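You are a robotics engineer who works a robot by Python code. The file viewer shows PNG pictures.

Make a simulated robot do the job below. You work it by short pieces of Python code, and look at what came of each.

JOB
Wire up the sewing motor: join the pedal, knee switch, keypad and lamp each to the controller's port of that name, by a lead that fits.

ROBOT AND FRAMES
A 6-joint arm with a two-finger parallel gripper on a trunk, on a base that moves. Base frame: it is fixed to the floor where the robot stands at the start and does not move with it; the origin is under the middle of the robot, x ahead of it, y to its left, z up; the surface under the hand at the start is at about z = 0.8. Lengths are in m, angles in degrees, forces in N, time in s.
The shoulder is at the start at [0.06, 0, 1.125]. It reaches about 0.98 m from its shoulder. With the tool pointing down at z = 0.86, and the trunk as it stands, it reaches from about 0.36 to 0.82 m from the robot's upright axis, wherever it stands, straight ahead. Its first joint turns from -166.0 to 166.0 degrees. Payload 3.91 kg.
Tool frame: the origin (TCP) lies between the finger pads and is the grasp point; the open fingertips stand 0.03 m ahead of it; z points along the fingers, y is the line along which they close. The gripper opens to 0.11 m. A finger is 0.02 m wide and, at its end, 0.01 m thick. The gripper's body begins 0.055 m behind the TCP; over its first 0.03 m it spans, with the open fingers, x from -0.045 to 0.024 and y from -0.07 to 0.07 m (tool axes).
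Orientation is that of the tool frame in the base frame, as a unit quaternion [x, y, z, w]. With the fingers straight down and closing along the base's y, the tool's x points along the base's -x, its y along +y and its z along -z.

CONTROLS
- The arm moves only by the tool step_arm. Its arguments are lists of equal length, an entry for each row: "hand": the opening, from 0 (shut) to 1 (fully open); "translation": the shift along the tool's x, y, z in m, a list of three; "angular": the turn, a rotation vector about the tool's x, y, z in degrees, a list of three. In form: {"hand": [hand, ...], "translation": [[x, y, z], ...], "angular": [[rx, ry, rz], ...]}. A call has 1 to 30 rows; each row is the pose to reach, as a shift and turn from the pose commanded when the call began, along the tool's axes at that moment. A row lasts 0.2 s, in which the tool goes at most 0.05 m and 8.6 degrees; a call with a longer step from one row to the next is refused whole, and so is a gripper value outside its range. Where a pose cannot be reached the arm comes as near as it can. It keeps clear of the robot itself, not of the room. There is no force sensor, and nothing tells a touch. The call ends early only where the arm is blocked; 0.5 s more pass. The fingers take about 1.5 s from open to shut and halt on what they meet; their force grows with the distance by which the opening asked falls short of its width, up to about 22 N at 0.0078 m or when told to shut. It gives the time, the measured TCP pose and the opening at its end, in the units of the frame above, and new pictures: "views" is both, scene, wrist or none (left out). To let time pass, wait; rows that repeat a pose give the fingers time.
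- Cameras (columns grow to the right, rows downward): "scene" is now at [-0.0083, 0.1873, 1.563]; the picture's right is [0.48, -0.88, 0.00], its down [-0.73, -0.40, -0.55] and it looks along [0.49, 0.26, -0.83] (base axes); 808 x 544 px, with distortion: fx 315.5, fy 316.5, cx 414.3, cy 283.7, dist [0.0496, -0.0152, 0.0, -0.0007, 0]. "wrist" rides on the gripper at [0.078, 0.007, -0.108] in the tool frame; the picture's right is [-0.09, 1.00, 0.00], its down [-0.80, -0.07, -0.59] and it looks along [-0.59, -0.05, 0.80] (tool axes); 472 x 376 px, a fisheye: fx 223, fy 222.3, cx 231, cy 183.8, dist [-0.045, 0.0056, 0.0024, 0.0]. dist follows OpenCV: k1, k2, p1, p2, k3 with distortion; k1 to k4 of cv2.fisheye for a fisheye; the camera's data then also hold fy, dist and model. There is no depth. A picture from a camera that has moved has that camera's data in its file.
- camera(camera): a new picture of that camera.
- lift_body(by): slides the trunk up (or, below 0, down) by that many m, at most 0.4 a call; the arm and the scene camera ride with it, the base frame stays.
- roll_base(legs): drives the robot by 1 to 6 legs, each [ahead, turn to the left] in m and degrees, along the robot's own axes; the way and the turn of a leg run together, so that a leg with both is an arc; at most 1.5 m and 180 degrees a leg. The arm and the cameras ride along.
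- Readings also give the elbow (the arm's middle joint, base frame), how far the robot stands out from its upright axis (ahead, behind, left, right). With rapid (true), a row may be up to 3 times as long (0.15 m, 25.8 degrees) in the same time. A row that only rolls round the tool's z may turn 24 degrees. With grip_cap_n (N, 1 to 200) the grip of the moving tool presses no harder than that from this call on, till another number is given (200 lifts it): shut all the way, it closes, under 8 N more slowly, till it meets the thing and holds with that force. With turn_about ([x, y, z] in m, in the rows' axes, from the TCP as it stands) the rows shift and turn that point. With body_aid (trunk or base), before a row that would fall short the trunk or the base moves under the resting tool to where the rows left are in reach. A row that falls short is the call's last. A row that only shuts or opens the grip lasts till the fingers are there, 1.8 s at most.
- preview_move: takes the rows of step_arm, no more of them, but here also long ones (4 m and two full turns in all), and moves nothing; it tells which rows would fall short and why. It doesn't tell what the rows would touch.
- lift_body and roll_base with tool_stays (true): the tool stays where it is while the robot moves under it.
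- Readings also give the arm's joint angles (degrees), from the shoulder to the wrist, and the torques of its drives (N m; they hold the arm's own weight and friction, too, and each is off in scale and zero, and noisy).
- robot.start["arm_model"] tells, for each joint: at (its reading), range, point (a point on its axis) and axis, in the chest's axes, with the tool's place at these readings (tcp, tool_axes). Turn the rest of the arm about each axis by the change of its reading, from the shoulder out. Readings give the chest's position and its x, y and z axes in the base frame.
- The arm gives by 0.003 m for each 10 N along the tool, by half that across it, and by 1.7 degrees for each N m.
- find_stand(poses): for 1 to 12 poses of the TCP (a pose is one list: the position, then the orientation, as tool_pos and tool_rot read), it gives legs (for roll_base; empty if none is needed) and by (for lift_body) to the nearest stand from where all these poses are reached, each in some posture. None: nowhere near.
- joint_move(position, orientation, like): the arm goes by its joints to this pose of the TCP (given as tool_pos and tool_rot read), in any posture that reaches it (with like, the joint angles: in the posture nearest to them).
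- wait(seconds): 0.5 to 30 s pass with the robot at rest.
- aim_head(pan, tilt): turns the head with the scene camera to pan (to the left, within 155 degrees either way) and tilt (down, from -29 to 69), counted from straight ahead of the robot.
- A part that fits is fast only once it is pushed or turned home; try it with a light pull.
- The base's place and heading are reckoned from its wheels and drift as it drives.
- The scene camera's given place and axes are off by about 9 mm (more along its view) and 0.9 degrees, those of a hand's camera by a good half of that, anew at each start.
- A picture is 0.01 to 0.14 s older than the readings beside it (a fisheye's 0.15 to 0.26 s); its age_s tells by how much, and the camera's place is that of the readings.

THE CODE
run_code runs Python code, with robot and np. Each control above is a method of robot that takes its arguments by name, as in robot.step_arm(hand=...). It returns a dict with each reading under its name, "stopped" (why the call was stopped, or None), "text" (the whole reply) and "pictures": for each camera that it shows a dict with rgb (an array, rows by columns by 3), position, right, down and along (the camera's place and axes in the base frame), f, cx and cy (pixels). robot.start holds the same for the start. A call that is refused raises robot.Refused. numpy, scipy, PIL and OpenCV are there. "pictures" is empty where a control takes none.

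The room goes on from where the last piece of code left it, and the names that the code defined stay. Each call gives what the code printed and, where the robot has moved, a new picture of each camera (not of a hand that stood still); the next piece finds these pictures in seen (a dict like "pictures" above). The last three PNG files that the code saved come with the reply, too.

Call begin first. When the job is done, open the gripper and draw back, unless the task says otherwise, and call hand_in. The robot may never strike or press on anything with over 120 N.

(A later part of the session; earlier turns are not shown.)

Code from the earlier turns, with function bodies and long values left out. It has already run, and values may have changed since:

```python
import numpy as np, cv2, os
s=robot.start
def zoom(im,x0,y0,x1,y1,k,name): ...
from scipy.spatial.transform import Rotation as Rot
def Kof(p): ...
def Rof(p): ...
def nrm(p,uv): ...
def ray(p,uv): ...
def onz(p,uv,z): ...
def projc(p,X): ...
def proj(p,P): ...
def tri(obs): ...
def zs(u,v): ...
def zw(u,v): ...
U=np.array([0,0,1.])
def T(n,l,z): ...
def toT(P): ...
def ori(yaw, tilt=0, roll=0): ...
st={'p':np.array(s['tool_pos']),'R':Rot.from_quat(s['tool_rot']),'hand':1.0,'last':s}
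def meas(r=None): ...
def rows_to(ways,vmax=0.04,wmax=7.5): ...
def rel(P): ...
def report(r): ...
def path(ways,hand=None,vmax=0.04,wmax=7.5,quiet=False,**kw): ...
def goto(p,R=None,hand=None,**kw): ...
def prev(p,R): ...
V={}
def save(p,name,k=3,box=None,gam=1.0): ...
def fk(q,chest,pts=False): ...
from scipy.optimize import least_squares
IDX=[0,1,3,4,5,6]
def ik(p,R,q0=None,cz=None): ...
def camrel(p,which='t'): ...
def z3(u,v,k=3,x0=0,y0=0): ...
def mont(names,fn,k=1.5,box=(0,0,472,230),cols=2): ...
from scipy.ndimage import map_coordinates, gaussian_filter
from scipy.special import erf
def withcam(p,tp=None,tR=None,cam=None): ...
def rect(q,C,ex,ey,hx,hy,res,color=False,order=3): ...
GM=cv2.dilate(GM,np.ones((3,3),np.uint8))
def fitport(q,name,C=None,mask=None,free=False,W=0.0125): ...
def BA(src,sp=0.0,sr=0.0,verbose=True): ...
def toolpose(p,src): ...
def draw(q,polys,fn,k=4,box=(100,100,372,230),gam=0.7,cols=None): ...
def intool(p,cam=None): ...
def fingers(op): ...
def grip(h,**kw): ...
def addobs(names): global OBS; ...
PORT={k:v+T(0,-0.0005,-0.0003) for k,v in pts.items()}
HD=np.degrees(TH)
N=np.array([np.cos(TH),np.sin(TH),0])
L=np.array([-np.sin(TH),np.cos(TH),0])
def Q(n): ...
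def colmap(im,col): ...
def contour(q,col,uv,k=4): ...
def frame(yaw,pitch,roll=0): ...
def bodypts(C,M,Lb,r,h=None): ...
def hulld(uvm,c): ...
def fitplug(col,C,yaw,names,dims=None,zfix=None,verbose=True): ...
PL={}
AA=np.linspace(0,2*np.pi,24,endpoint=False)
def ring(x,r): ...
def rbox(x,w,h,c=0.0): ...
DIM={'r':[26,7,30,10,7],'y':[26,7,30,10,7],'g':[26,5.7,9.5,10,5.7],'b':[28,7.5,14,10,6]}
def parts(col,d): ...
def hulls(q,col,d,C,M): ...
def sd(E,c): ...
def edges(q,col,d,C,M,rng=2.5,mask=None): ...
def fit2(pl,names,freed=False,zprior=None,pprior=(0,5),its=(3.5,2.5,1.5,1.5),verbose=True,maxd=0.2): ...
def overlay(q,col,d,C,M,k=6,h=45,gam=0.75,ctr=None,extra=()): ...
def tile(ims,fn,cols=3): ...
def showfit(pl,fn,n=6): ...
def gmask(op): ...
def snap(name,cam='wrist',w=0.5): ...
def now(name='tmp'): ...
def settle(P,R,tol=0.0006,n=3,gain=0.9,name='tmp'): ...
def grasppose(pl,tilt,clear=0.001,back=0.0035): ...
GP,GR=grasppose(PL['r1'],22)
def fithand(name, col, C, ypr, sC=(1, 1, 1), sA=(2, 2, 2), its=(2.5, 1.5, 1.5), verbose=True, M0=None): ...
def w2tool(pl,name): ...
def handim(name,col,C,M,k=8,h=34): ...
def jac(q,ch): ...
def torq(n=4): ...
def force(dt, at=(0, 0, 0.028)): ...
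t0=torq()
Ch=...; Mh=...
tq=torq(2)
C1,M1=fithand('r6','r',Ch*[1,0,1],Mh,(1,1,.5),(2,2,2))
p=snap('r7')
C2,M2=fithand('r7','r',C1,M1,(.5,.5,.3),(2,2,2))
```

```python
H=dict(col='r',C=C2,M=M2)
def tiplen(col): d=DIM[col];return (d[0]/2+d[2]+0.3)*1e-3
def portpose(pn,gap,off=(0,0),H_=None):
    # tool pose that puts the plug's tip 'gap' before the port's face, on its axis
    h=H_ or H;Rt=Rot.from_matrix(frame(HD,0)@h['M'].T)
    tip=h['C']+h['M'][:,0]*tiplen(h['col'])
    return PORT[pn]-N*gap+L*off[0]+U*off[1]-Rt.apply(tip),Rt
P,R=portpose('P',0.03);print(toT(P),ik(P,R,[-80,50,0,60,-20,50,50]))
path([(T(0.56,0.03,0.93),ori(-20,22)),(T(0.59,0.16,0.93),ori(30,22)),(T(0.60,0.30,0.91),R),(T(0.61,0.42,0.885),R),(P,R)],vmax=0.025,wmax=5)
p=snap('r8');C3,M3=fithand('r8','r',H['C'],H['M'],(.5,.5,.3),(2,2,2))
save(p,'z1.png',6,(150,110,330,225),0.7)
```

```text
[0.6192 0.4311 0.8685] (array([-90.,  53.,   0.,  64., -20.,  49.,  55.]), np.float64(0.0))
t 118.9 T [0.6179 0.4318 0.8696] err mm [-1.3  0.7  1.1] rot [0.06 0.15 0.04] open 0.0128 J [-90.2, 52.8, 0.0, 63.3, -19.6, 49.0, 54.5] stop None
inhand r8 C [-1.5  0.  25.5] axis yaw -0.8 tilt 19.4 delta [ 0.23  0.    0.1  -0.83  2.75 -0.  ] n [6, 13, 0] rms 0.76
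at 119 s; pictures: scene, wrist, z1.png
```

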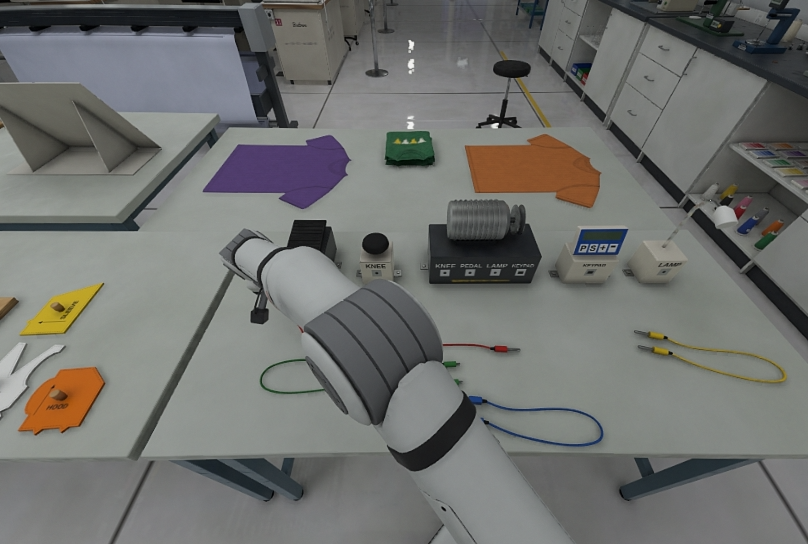

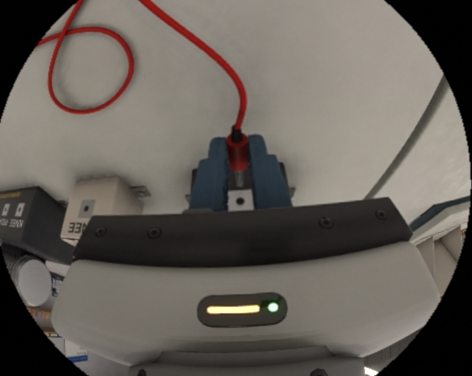

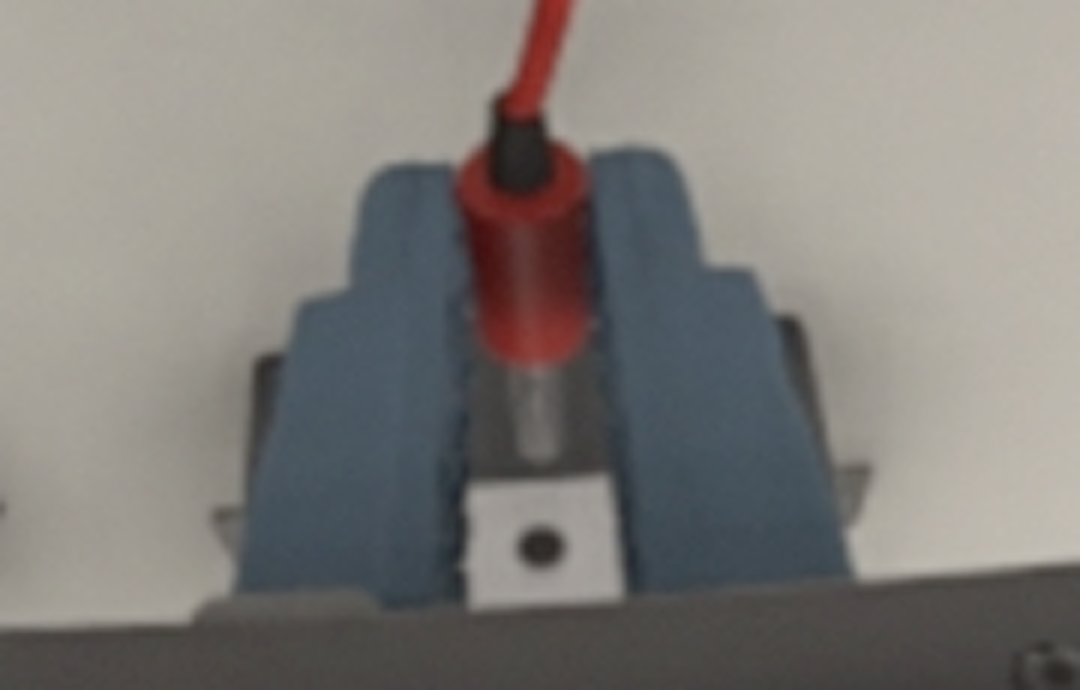

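```python
def edges(q,col,d,C,M,rng=2.5,mask=None):
    im=q['rgb'].astype(float);dark=im.min(2) if col=='y' else im.mean(2)
    HS=hulls(q,col,d,C,M);out=[];mask=q.get('mask',GM) if mask is None else mask;ag=q.get('agn',False)
    for j,(vs,E) in enumerate(HS):
        vs=np.vstack([vs,vs[:1]]);seg=np.linalg.norm(np.diff(vs,axis=0),axis=1);cs=np.r_[0,np.cumsum(seg)]
        t=np.arange(0,cs[-1],1.2);P=np.c_[np.interp(t,cs,vs[:,0]),np.interp(t,cs,vs[:,1])]
        nn=E[np.argmax(P@E[:,:2].T+E[:,2],1),:2]
        k=(P[:,0]>4)&(P[:,0]<467)&(P[:,1]>3)&(P[:,1]<370)
        for i,(v2,E2) in enumerate(HS):
            if i!=j: k&=sd(E2,P)>(1.0 if j==0 else 2.0)
        P,nn=P[k],nn[k]
        if len(P): k=mask[np.round(P[:,1]+nn[:,1]).astype(int),np.round(P[:,0]+nn[:,0]).astype(int)]==0;P,nn=P[k],nn[k]
        if len(P)==0: out.append((P,np.zeros(0)));continue
        o=np.arange(-rng-.5,rng+.51,.25);S=P[:,None]+nn[:,None]*o[None,:,None]
        I=map_coordinates(dark if j==0 else im.mean(2),[S[...,1],S[...,0]],order=3,mode='nearest')
        G=I[:,4:]-I[:,:-4];oo=o[2:-2]
        if ag and j!=1: G=np.abs(G)
        i=G.argmax(1);k=(i>0)&(i<len(oo)-1)&(G.max(1)>(3 if j==2 else 7));ii=np.clip(i,1,len(oo)-2);ar=np.arange(len(P))
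        g0,g1,g2=G[ar,ii-1],G[ar,ii],G[ar,ii+1];off=oo[ii]+.25*.5*(g0-g2)/np.minimum(g0-2*g1+g2,-1e-6)
        out.append(((P+nn*off[:,None])[k],np.clip(g1[k]/15,0.2,1)))
    return out
HOLE={'P':(3.7,),'K':(3.7,),'cP':(3.7,),'cK':(3.7,),'cL':(3.2,),'Lm':(3.2,),'Y':(6.7,4.7),'cY':(6.7,4.7)}
def holefit(name,pn,H_=None):
    h=H_ or H;p=V[name];q=Q(name);C=PORT[pn];g=p['rgb'].astype(float).mean(2)
    mask=cv2.dilate(p['mask'],np.ones((3,3),np.uint8))
    cs=proj(q,[C+a*L*.018+b*U*.018 for a in(-1,1) for b in (-1,1)])
    x0,y0=np.floor(cs.min(0)).astype(int);x1,y1=np.ceil(cs.max(0)).astype(int)
    X,Y=np.meshgrid(np.arange(x0,x1+1),np.arange(y0,y1+1));X=X.ravel();Y=Y.ravel()
    def pl(X,Y):
        d=ray(q,np.c_[X,Y]);t=((C-q['position'])@N)/(d@N);P=q['position']+d*t[:,None]-C;return P@L,P@U
    a,b=pl(X,Y);k=(abs(a)<.016)&(abs(b)<.016)&(mask[Y,X]==0)
    if h:
        for vs,E in hulls(intool(p),h['col'],DIM[h['col']],h['C'],h['M']): k&=sd(E,np.c_[X,Y])>2.0
    X,Y,a,b=X[k],Y[k],a[k],b[k];a1,b1=pl(X+1,Y);a2,b2=pl(X,Y+1)
    sa=np.hypot(a1-a,a2-a)*.83;sb=np.hypot(b1-b,b2-b)*.83;I=g[Y,X];hs=np.array(HOLE[pn])*1e-3
    def box(x,h,s): return .5*(erf((x+h)/s/1.414)-erf((x-h)/s/1.414))
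    def f(x):
        u=a-x[0]*1e-3;v=b-x[1]*1e-3
        if len(hs)==2: ho=box(u,hs[0],sa)*box(v,hs[1],sb)
        else:
            r=np.hypot(u,v)+1e-9;ho=.5*(1-erf((r-hs[0])/(np.sqrt((sa*u/r)**2+(sb*v/r)**2)+1e-6)/1.414))
        pp=box(u,.01242,sa)*box(v,.01242,sb)
        M=np.c_[np.ones(len(a)),pp,ho,pp*v*50];return M@np.linalg.lstsq(M,I,rcond=None)[0]-I
    o=min((least_squares(f,x0,loss='soft_l1',f_scale=5) for x0 in([0,0],[2,0],[-2,0],[0,2],[0,-2])),key=lambda o:o.cost)
    Cn=C+L*o.x[0]*1e-3+U*o.x[1]*1e-3
    d=Cn-q['position'];d/=np.linalg.norm(d);Cn=q['position']+d*((C-q['position'])@d)   # nearest point of the sight line
    return Cn,np.sqrt(np.mean(o.fun**2)),len(I)
def align(name,pn,verbose=True):
    Cn,rms,n=holefit(name,pn);a,Ra=toolpose(V[name],'m')
    tip=a+Ra.apply(H['C']+H['M'][:,0]*tiplen(H['col']));ax=Ra.apply(H['M'][:,0])
    e=toT(Cn-tip)
    if verbose: print(name,'hole - tip (n,l,z) mm',(e*1e3).round(2),'hole vs map',(toT(Cn-PORT[pn])*1e3).round(2),'axis deg',np.degrees(toT(ax)[1:]).round(2),'rms',round(rms,1),n)
    V[name]['hole']=Cn
    return e
def alignim(name,pn,k=8,h=34):
    q=Q(name);Cn=V[name].get('hole',PORT[pn]);hs=np.array(HOLE[pn])*1e-3
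    if len(hs)==1: P=[Cn+hs[0]*(np.cos(t)*L+np.sin(t)*U) for t in AA]
    else: P=[Cn+a*hs[0]*L+b*hs[1]*U for a,b in((1,1),(1,-1),(-1,-1),(-1,1))]
    return overlay(intool(V[name]),H['col'],DIM[H['col']],H['C'],H['M'],k=k,h=h,ctr=(238,172),extra=[proj(q,P)])
V['r8']['agn']=True
C3,M3=fithand('r8','r',H['C'],H['M'],(.5,.5,.3),(2,2,2))
e=align('r8','P');tile([alignim('r8','P',9,46)],'z1.png',1)
```

```text
inhand r8 C [-1.2 -0.  25.5] axis yaw -0.7 tilt 21.5 delta [-0.01 -0.03 -0.05 -0.74  0.61  0.  ] n [7, 11, 28] rms 0.77
r8 hole - tip (n,l,z) mm [31.04 -1.71 -0.64] hole vs map [-0.12 -0.99 -0.21] axis deg [ 0.01 -0.1 ] rms 3.5 437
at 119 s; pictures: z1.png
```

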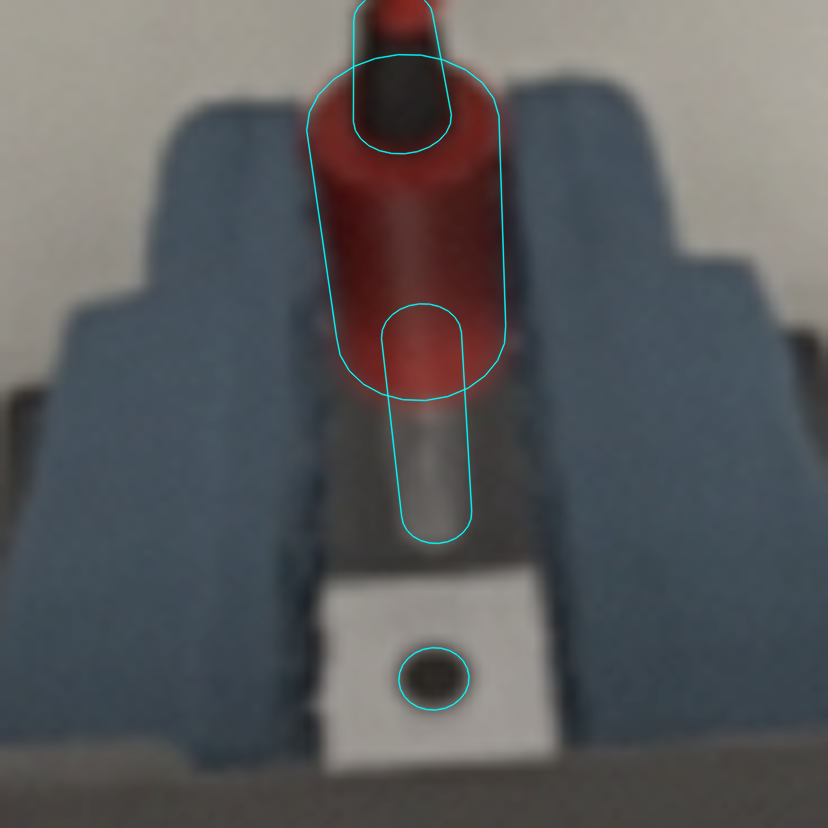

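```python
H['C']=(C2+C3)/2;H['M']=Rot.from_matrix([M2,M3]).mean().as_matrix()
def servo(pn,gap,name,n=4,tol=0.00035):
    for i in range(n):
        snap(name);V[name]['agn']=True;e=align(name,pn)
        dn=e[0]-gap
        if np.hypot(e[1],e[2])<tol and abs(dn)<0.002: break
        if i==n-1: break
        g=0.8 if abs(dn)<0.002 else 1.0
        goto(st['p']+T(dn if abs(dn)>=0.002 else 0,e[1]*g,e[2]*g),vmax=0.006,quiet=True)
    return e
e=servo('P',0.011,'r9',5)
fithand('r9','r',H['C'],H['M'],(.5,.5,.3),(2,2,2))
tile([alignim('r9','P',9,46)],'z1.png',1)
```

```text
r9 hole - tip (n,l,z) mm [31.1  -1.38 -0.89] hole vs map [-0.14 -1.02 -0.25] axis deg [-0.36  0.21] rms 3.4 433
r9 hole - tip (n,l,z) mm [ 9.86 -0.49  0.58] hole vs map [ 0.25 -0.24  0.44] axis deg [-0.24  0.21] rms 5.3 506
r9 hole - tip (n,l,z) mm [8.81 0.41 0.25] hole vs map [0.09 0.31 0.16] axis deg [-0.25  0.24] rms 5.0 498
r9 hole - tip (n,l,z) mm [10.82  0.2   0.23] hole vs map [ 0.14 -0.23  0.24] axis deg [-0.27  0.26] rms 5.3 512
inhand r9 C [-1.6  0.  25.5] axis yaw -0.5 tilt 19.2 delta [ 0.31  0.04  0.2  -0.12  2.66 -0.  ] n [8, 13, 27] rms 0.82
at 124 s; pictures: scene, wrist, z1.png
```

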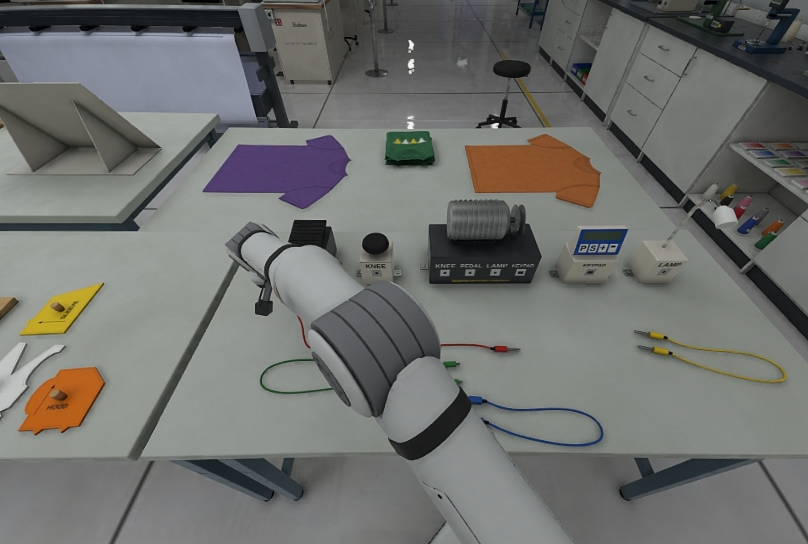

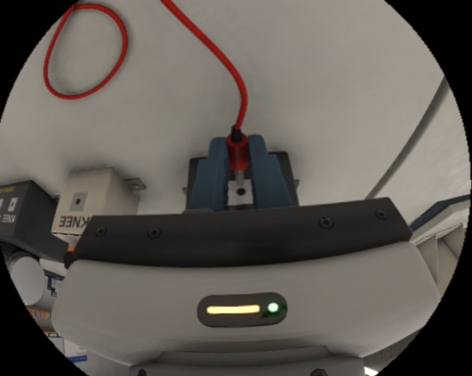

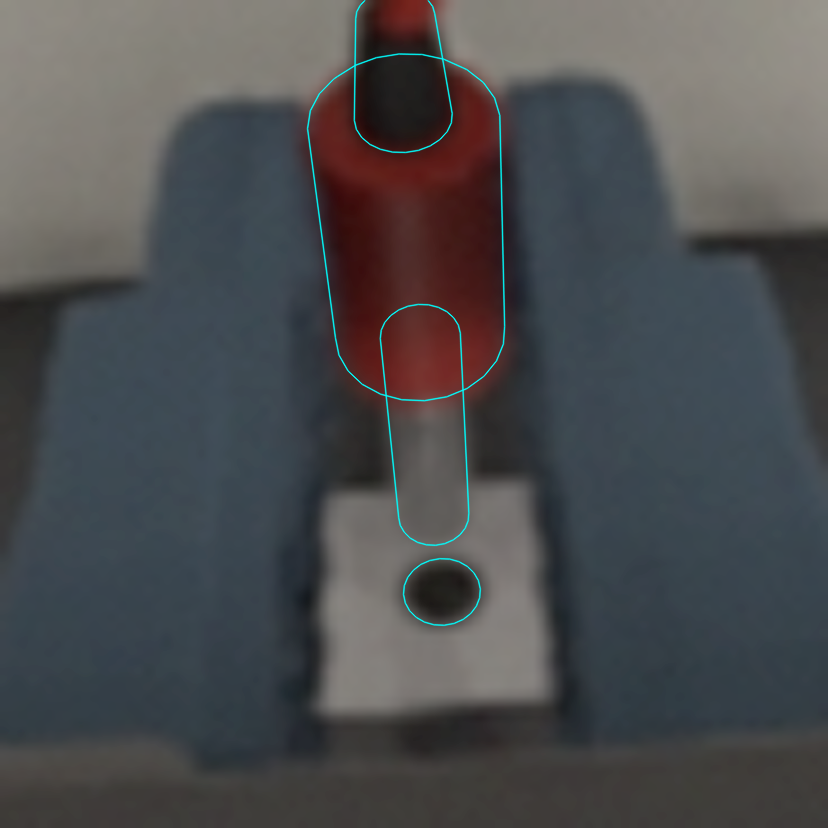

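```python
def gcols(q):
    ch=np.zeros(3)
    def zs_(q):
        p,R,pt=fk(q,ch,True);return np.array([pt[3,2],pt[5,2],(p+R.apply([0,0,-.1]))[2],R.apply([1,0,0])[2]*.02])
    z0=zs_(q);G=np.zeros((7,4))
    for i in IDX:
        q2=np.array(q,float);q2[i]+=.01;G[i]=9.81*(zs_(q2)-z0)/np.radians(.01)
    return G
GD=[(s['joint angles'],s['joint torques']),([-52.1,21.0,0,123.6,-14.1,10.7,19.2],[0.35,-15.77,-0.11,-6.09,-0.01,-0.51,0.1]),([-52.1,11.1,0,118.4,-6.0,25.6,10.9],[0.67,-13.2,0,-7.35,-0.1,-0.5,0.13]),([-50.9,28.3,0,108.8,-6.9,18.0,11.0],[0.6,-18.9,-0.1,-6.9,-0.05,-0.47,0.1]),([-57.3,33.8,0,107.2,-29.3,48.4,125.4],[0.62,-19.92,-0.16,-6.03,-0.3,0.3,0.11]),([-90.2,52.8,0,63.3,-19.6,49.0,54.5],V['r8']['tq']),(st['last']['joint angles'],torq(3))]
A=[];b=[]
for q,t in GD:
    G=gcols(q)
    for k,i in enumerate([1,3,4,5]):
        w=[1,1,3,3][k];A.append(np.r_[G[i],np.eye(4)[k]]*w);b.append(t[i]*w)
A=np.array(A);b=np.array(b);gx=np.linalg.lstsq(A,b,rcond=None)[0];print(gx,(A@gx-b).round(2))
def ext(n=2):
    t=torq(n);return t-gcols(st['last']['joint angles'])@gx[:4]
def push(pn,steps,fmax=6,lat=6,name=None):
    global T0
    for dn in steps:
        goto(st['p']+N*dn,vmax=0.002,quiet=True);F=force(ext()-T0,H['C']+H['M'][:,0]*0.02)
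        snap('tmp',w=0);a,Ra=toolpose(V['tmp'],'m');tip=a+Ra.apply(H['C']+H['M'][:,0]*tiplen(H['col']))
        print('cmd',(toT(st['p']-PC0)*1e3).round(1),'tip-port',(toT(tip-PORT[pn])*1e3).round(1),'F',F.round(1))
        if abs(F[0])>fmax or np.hypot(F[1],F[2])>lat: break
    return F
T0=ext(4);PC0=st['p'].copy()
F=push('P',[.004,.003,.002,.0015,.0015,.0015,.0015,.002],fmax=4,lat=4)
snap('r10');tile([alignim('r10','P',9,46)],'z1.png',1)
```

```text
[ 3.6403  1.072   1.1281 -0.0816  0.2901 -0.3323 -0.018   0.0235] [ 0.17  0.    0.01 -0.05  0.03 -0.04 -0.12  0.16 -0.23 -0.17  0.12  0.07
 -0.12  0.03  0.01 -0.01  0.11  0.15  0.02 -0.05  0.17  0.02 -0.   -0.13
 -0.12  0.02 -0.03  0.01]
cmd [4. 0. 0.] tip-port [-7.1  0.8  0.5] F [-0.1  0.   0.1]
cmd [7. 0. 0.] tip-port [-4.8  0.6 -0.1] F [0.  0.1 0. ]
cmd [ 9. -0.  0.] tip-port [-2.3  0.3 -0.1] F [-0.1  0.1 -0. ]
cmd [10.5  0.   0. ] tip-port [-0.7  0.5 -2.1] F [-0.2 -0.   0.2]
cmd [12.  0.  0.] tip-port [-0.6  0.5 -1.6] F [ 2.6  0.2 -0.7]
cmd [13.5  0.   0. ] tip-port [ 0.5  0.2 -0.2] F [ 4.5  0.1 -1.4]
at 137 s; pictures: scene, wrist, z1.png
```

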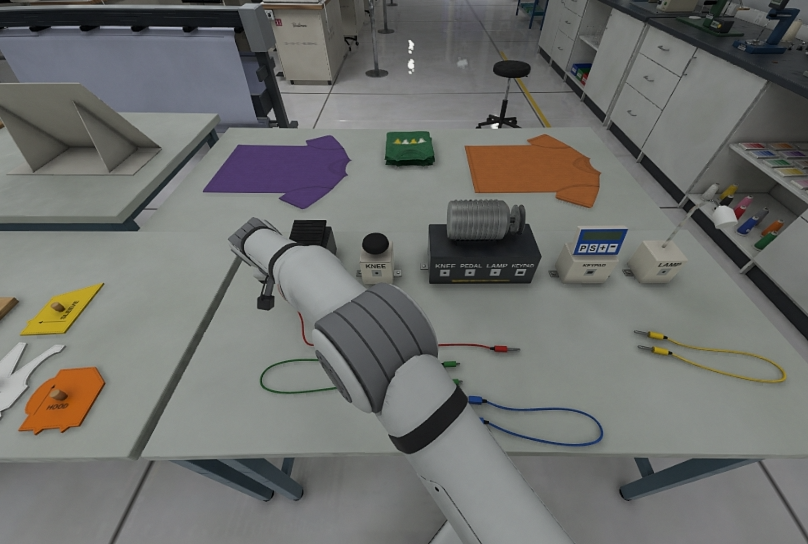

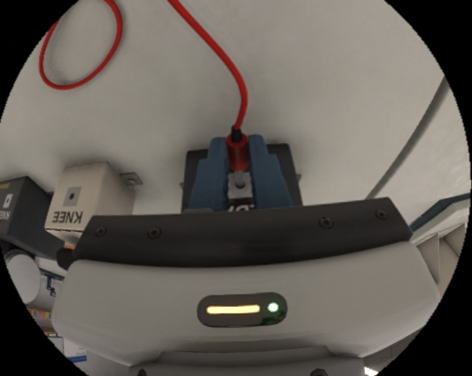

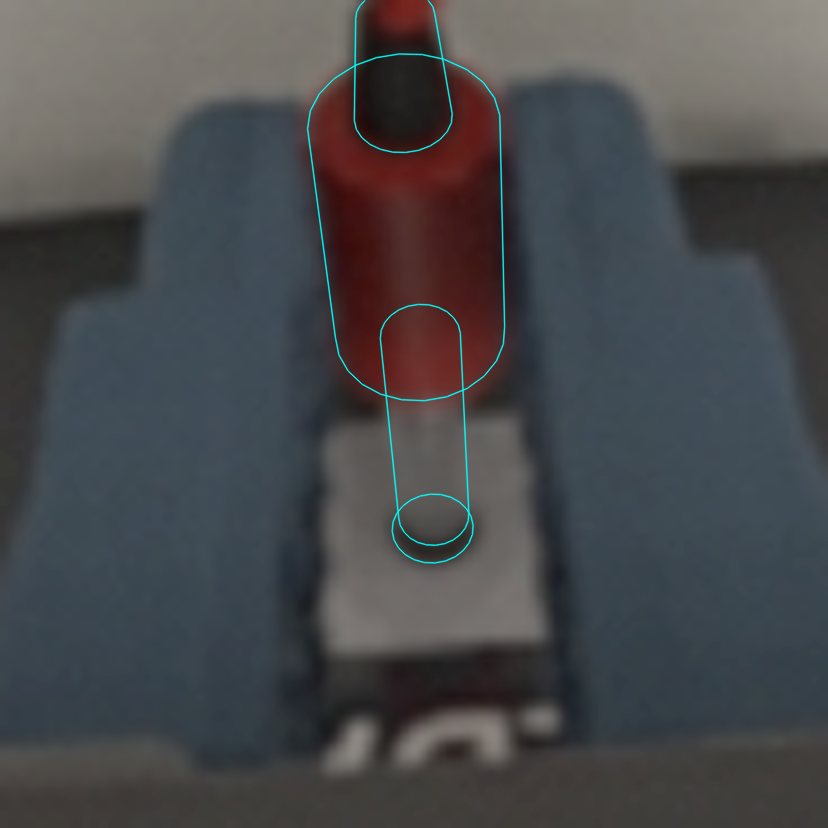

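```python
def nudge(dn=0,dl=0,dz=0,pn=None):
    goto(st['p']+T(dn,dl,dz)*1e-3,vmax=0.002,quiet=True);F=force(ext()-T0,H['C']+H['M'][:,0]*0.02)
    snap('tmp',w=0);a,Ra=toolpose(V['tmp'],'m');tip=a+Ra.apply(H['C']+H['M'][:,0]*tiplen(H['col']))
    print('cmd',(toT(st['p']-PC0)*1e3).round(1),'tip-port',(toT(tip-PORT[pn or CUR])*1e3).round(1),'F',F.round(1));return F
CUR='P'
align('r10','P')
nudge(0,0,0.5);nudge(0,0,0.5)
snap('r11');align('r11','P');tile([alignim('r11','P',9,46)],'z1.png',1)
```

```text
r10 hole - tip (n,l,z) mm [-0.7  -0.03  0.06] hole vs map [0.   0.16 0.  ] axis deg [-0.32  0.09] rms 4.2 406
cmd [13.5  0.   0.5] tip-port [1.9 0.1 0.3] F [ 1.1  0.3 -1.5]
cmd [13.5  0.   1. ] tip-port [2.4 0.2 1. ] F [ 0.1  0.3 -0.8]
r11 hole - tip (n,l,z) mm [-2.29 -3.44 -0.62] hole vs map [ 0.15 -3.25  0.42] axis deg [-0.36  0.29] rms 4.9 358
at 141 s; pictures: scene, wrist, z1.png
```

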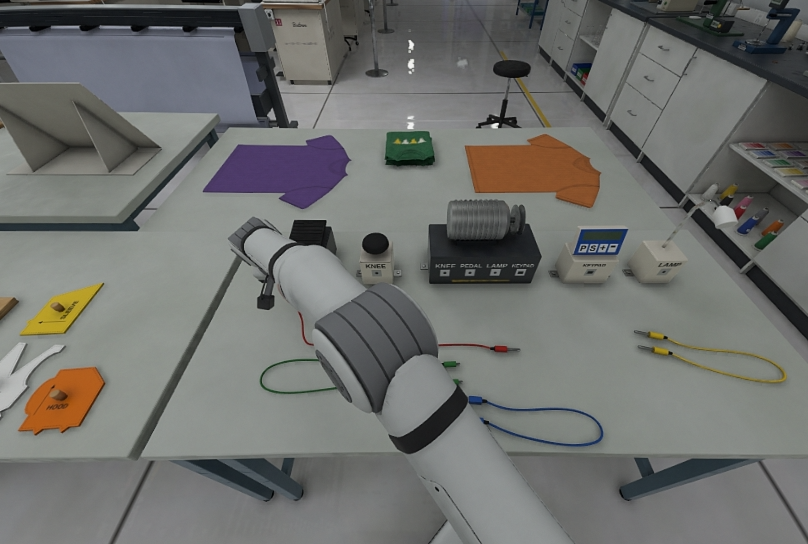

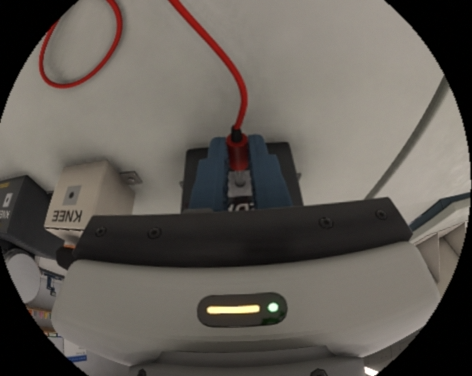

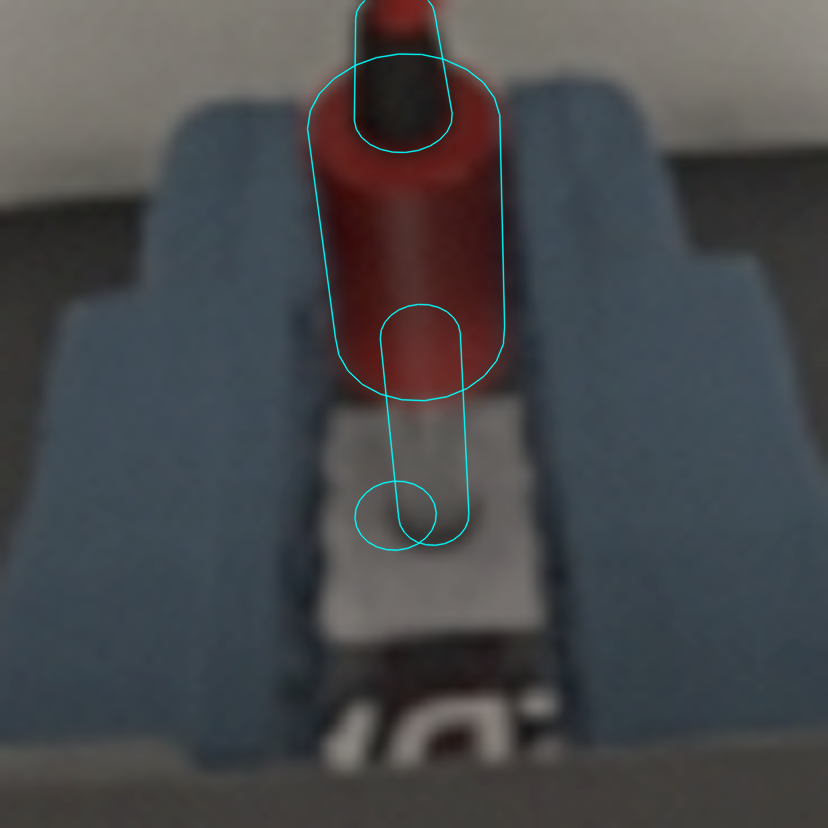

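```python
def insert(n,step=2.0,fmax=8,F=None,g=0.2):
    F=np.zeros(3) if F is None else F
    for i in range(n):
        c=[-np.clip(g*f,-.5,.5) if abs(f)>0.5 else 0 for f in F[1:]]
        F=nudge(step,*c)
        if F[0]>fmax or np.hypot(F[1],F[2])>8: break
    return F
F=insert(16,2.0,6,np.array([0,0,-0.8]))
snap('r12');tile([alignim('r12','P',9,46)],'z1.png',1)
```

```text
cmd [15.5  0.   1.2] tip-port [ 3.9 -0.   1.4] F [ 0.4 -1.8 -0.9]
cmd [17.5  0.4  1.3] tip-port [ 6.4 -0.2  2.1] F [-0.   0.2 -0.6]
cmd [19.5  0.4  1.5] tip-port [ 7.8 -0.4  2.4] F [ 0.4  0.3 -0.9]
cmd [21.5  0.4  1.6] tip-port [ 9.9 -0.5  0.8] F [ 2.7  0.8 -0.3]
cmd [23.5  0.2  1.6] tip-port [ 9.9 -0.1  1.5] F [3.8 0.7 1.1]
cmd [25.5  0.   1.4] tip-port [12.4 -0.5  1.3] F [ 3.   0.7 -0.1]
cmd [27.5 -0.1  1.4] tip-port [14.1 -0.2  1.7] F [ 3.   0.8 -0.4]
cmd [29.5 -0.3  1.4] tip-port [15.9  0.   0.8] F [ 4.6  1.  -0.9]
cmd [31.5 -0.5  1.6] tip-port [18.  0.  1.] F [ 8.4  2.  -0.7]
at 156 s; pictures: scene, wrist, z1.png
```

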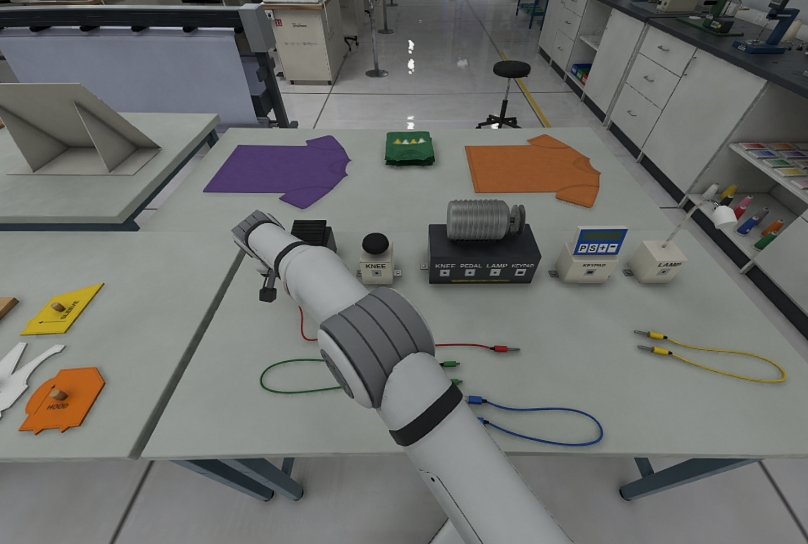

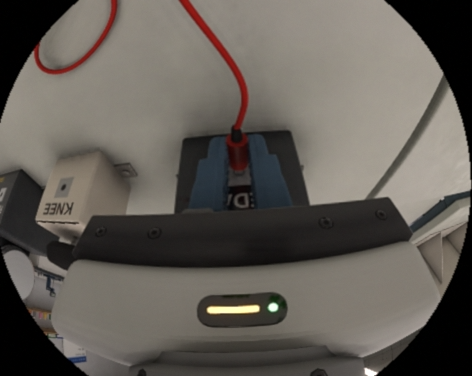

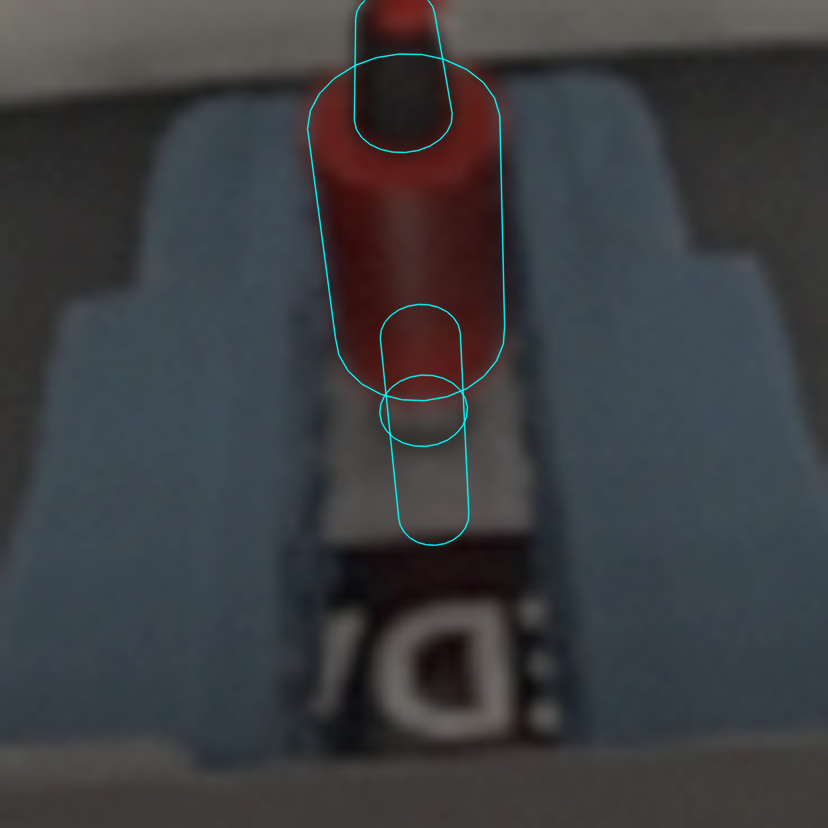

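```python
F=nudge(0,-0.5,0.1)
F=nudge(0,-0.4,0.0)
F=insert(8,1.0,15,F,g=0.15)
snap('r12');tile([alignim('r12','P',9,46)],'z1.png',1)
```

```text
cmd [31.5 -1.   1.7] tip-port [17.6  0.1  1.2] F [ 7.2 -0.2 -0.8]
cmd [31.5 -1.4  1.7] tip-port [17.6  0.   1.2] F [ 7.3 -0.2 -0.8]
cmd [32.5 -1.4  1.8] tip-port [17.9  0.1  1.2] F [ 9.5  0.  -0.6]
cmd [33.5 -1.4  1.9] tip-port [17.7  0.2  1.2] F [ 9.9  0.1 -0.3]
cmd [34.5 -1.4  1.9] tip-port [20.2  0.3  0.6] F [ 9.3 -1.8  0.1]
cmd [35.5 -1.1  1.9] tip-port [21.1  0.2  1.4] F [ 9.4 -0.  -0.2]
cmd [36.5 -1.1  1.9] tip-port [22.1 -0.9  1.4] F [ 9.3 -0.1 -0.3]
cmd [37.5 -1.1  1.9] tip-port [22.2 -0.9  1.3] F [ 9.3 -0.1 -0.4]
cmd [38.5 -1.1  1.9] tip-port [23.9  0.1  0.5] F [ 9.4  0.  -0.4]
cmd [39.5 -1.1  1.9] tip-port [25.4  0.   1.4] F [ 9.2 -0.1 -0.6]
at 172 s; pictures: scene, wrist, z1.png
```

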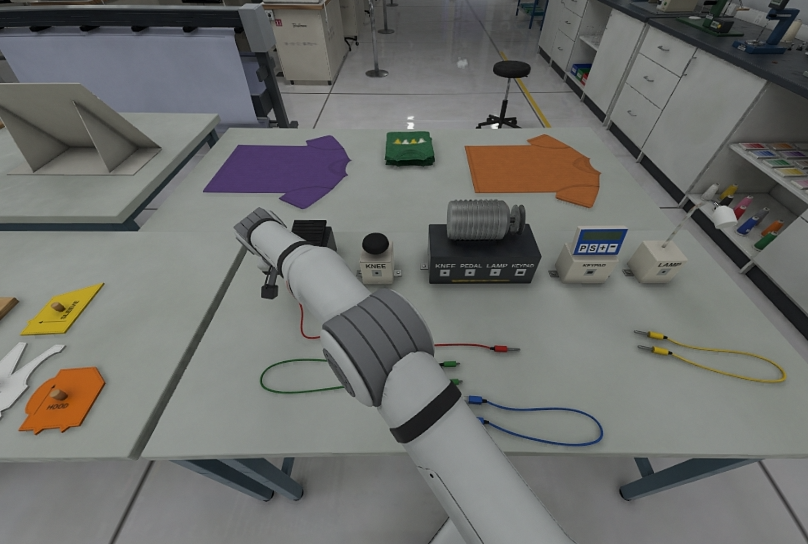

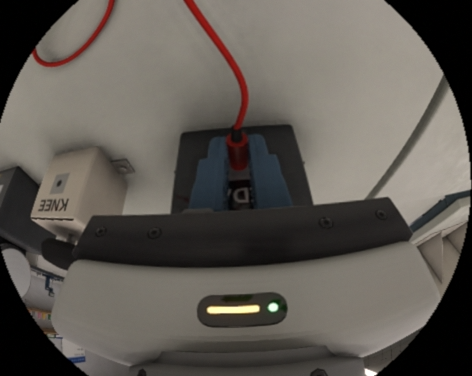

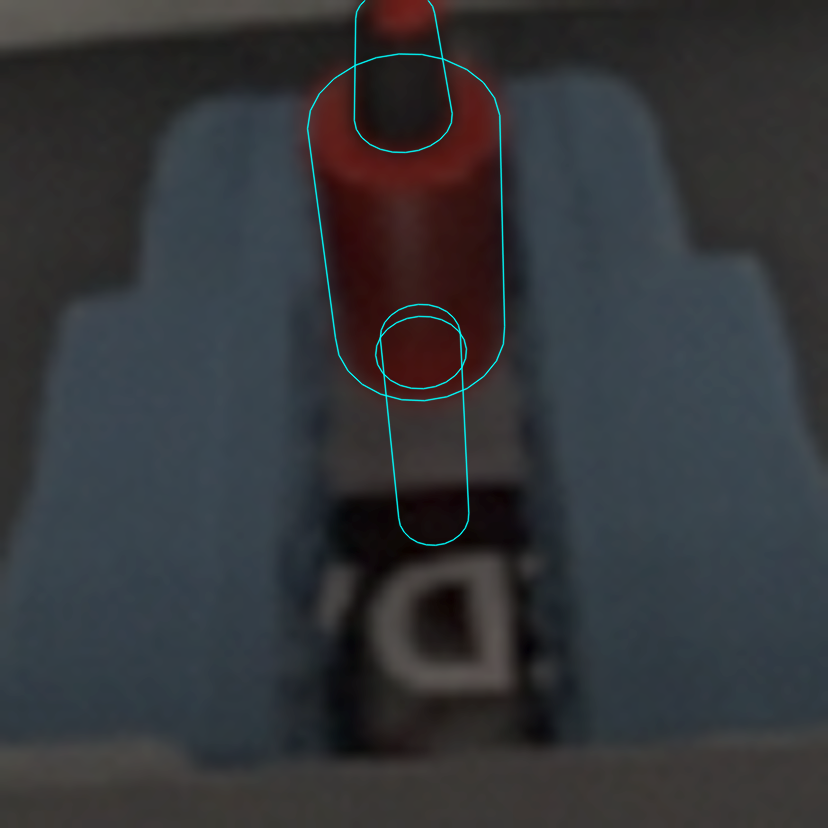

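```python
F=insert(10,1.0,16,F,g=0.15)
snap('r12');tile([alignim('r12','P',9,46)],'z1.png',1)
```

```text
cmd [40.5 -1.1  2. ] tip-port [25.6  0.   1.4] F [ 9.2 -0.2 -0.6]
cmd [41.5 -1.1  2.1] tip-port [26.   0.4  1.3] F [ 9.3 -0.3 -1. ]
cmd [42.5 -1.1  2.3] tip-port [27.4 -0.6  1.4] F [ 9.4 -0.   0.8]
cmd [43.5 -1.1  2.1] tip-port [28.5 -0.   1. ] F [10.3  0.2  1.1]
cmd [44.5 -1.1  2. ] tip-port [28.5 -0.1  1. ] F [12.8  0.7 -0. ]
cmd [45.5 -1.2  2. ] tip-port [28.5 -0.   1. ] F [15.3  1.1 -0.4]
cmd [46.5 -1.4  2. ] tip-port [28.4 -0.3  1.5] F [17.5  1.2 -0.5]
at 182 s; pictures: scene, wrist, z1.png
```

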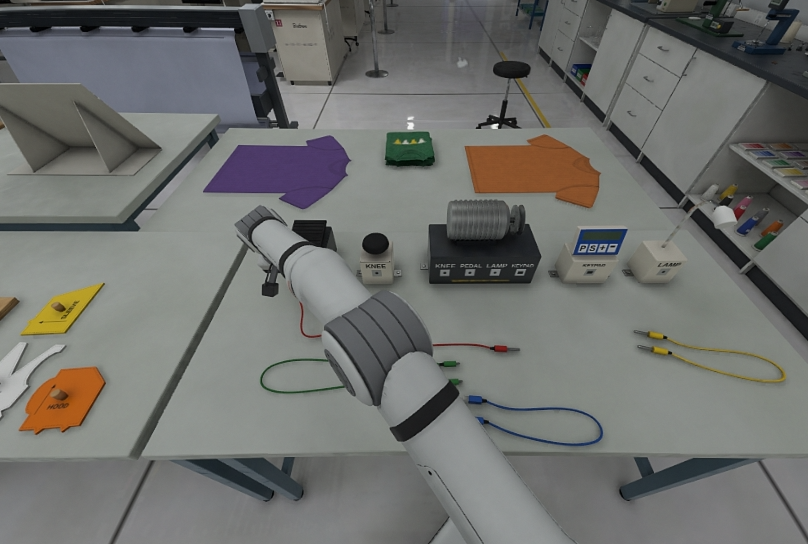

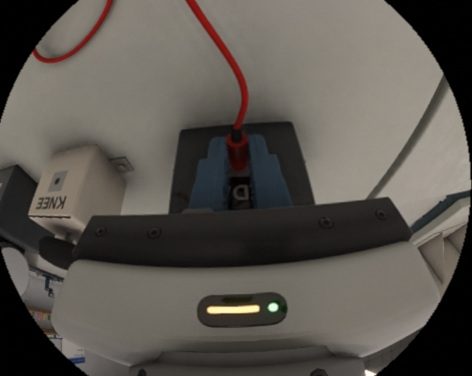

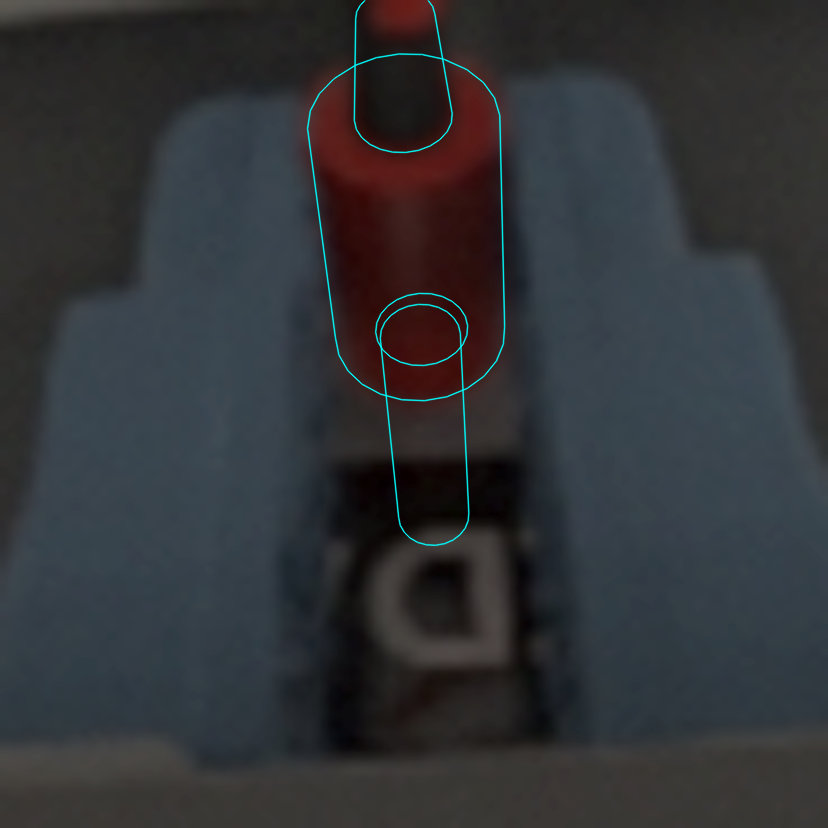

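```python
F=insert(3,1.0,23,F,g=0.15)
snap('r13')
for d in [-3,-3,-2,-1.5,-1,-1,-1]:
    F=nudge(d,0,0)
    if F[0]<-2.5: break
snap('r14');tile([alignim('r13','P',7,46),alignim('r14','P',7,46)],'z1.png',2)
```

```text
cmd [47.5 -1.5  2. ] tip-port [28.3 -0.3  1.4] F [17.6  1.2 -0.6]
cmd [48.5 -1.7  2.1] tip-port [28.6 -0.7  0.6] F [19.9  1.5 -0.6]
cmd [49.5 -2.   2.2] tip-port [28.6  0.3  0.3] F [22.7  2.1 -0.6]
cmd [46.5 -2.   2.2] tip-port [28.3 -0.   1. ] F [17.2 -0.8 -0.2]
cmd [43.5 -2.   2.2] tip-port [29.2 -0.2  1.2] F [ 9.8 -2.   1.4]
cmd [41.5 -2.   2.2] tip-port [28.8  0.   1.1] F [ 4.2 -3.1 -0.4]
cmd [40.  -2.   2.2] tip-port [29.  -0.6  1. ] F [-0.6 -3.7  1.2]
cmd [39.  -2.   2.2] tip-port [28.7  0.   1.5] F [-3.  -3.9  1.5]
at 194 s; pictures: scene, wrist, z1.png
```

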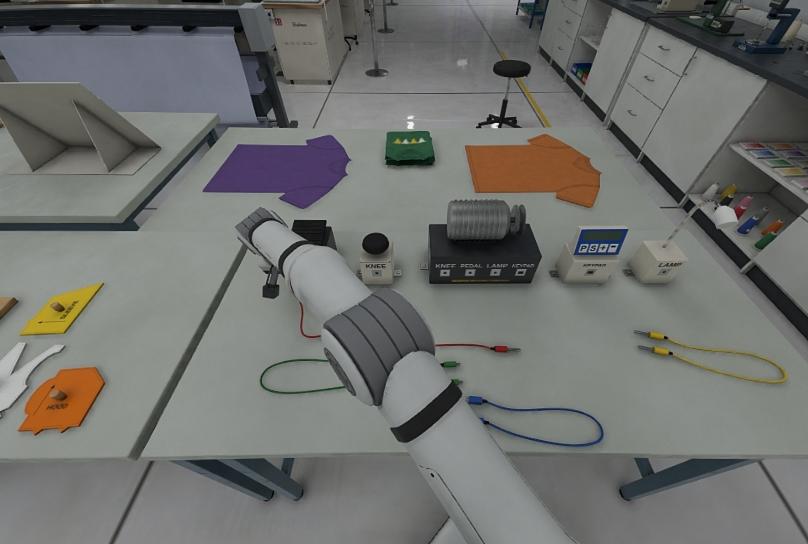

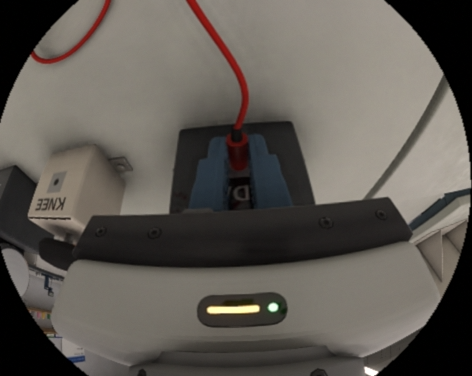

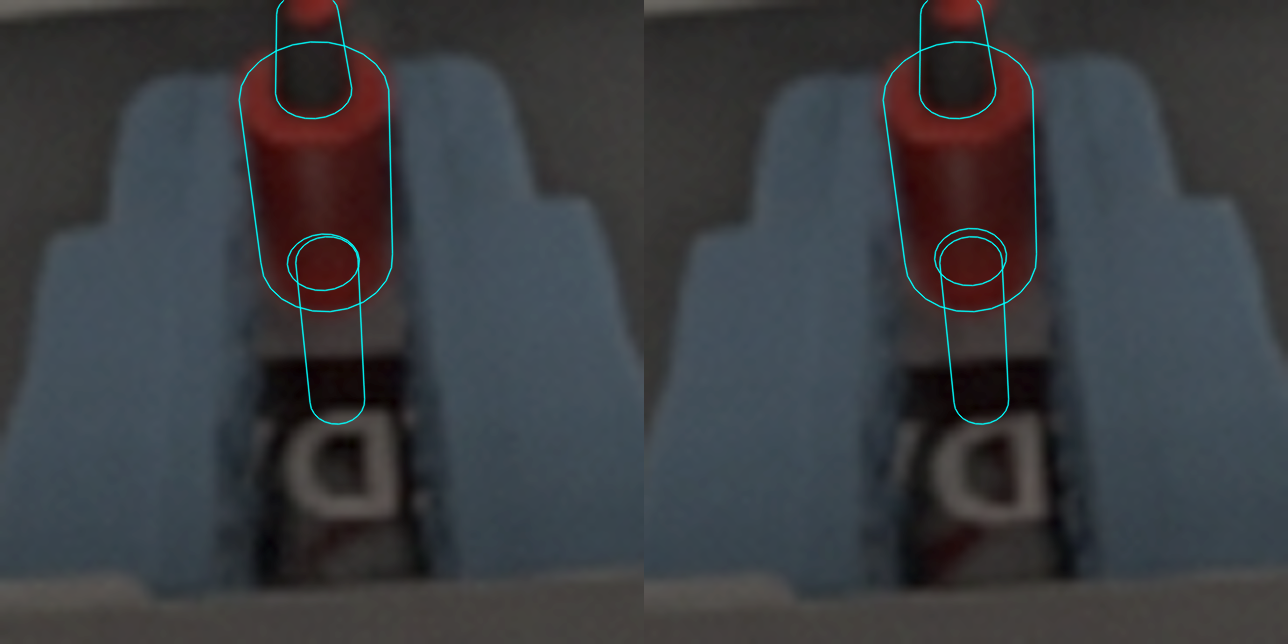

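```python
nudge(3,0.8,-0.2);nudge(3,0.0,0);nudge(-4.2,0.2,0)
def release(op=0.03):
    grip(op/0.11);st['last']=robot.wait(seconds=0.5)
    path([(st['p']+T(-0.004,0,0.012),st['R']),(st['p']+T(-0.03,0,0.05),st['R'])],vmax=0.01)
release()
goto(T(0.63,0.35,0.90),ori(HD+45,20),hand=1.0);grip(1.0);p=snap('r15')
def seated(pn,col,gap=0.0): return PORT[pn]-N*(DIM[col][0]/2e3+0.0003+gap),frame(HD,0)
tile([overlay(Q('r15'),'r',DIM['r'],*seated('P','r'),k=8,h=40),overlay(Q('r15'),'r',DIM['r'],seated('P','r')[0]+U*0.2,seated('P','r')[1],k=8,h=40,ctr=proj(Q('r15'),PORT['P'])[0])],'z1.png',2)
```

```text
cmd [42.  -1.2  2. ] tip-port [28.5 -0.5  1.7] F [ 4.5 -1.7  0.9]
cmd [45.  -1.2  2. ] tip-port [28.6 -0.5  2.1] F [14.9  0.1  1. ]
cmd [40.8 -1.   2. ] tip-port [29.  -0.8  1.7] F [ 2.9  0.4 -0.2]
t 202.4 T [0.6491 0.4304 0.9194] err mm [ 1.2  1.6 -1. ] rot [ 0.1  -0.27  0.2 ] open 0.0301 J [-88.5, 53.8, 0.0, 53.3, -17.3, 56.9, 49.2] stop None
t 204.2 T [0.6314 0.352  0.9   ] err mm [1.4 2.  0. ] rot [ 0.06 -0.12 -0.09] open 0.1101 J [-79.4, 43.0, 0.0, 76.7, 6.3, 40.7, -16.3] stop None
at 205 s; pictures: scene, wrist, z1.png
```

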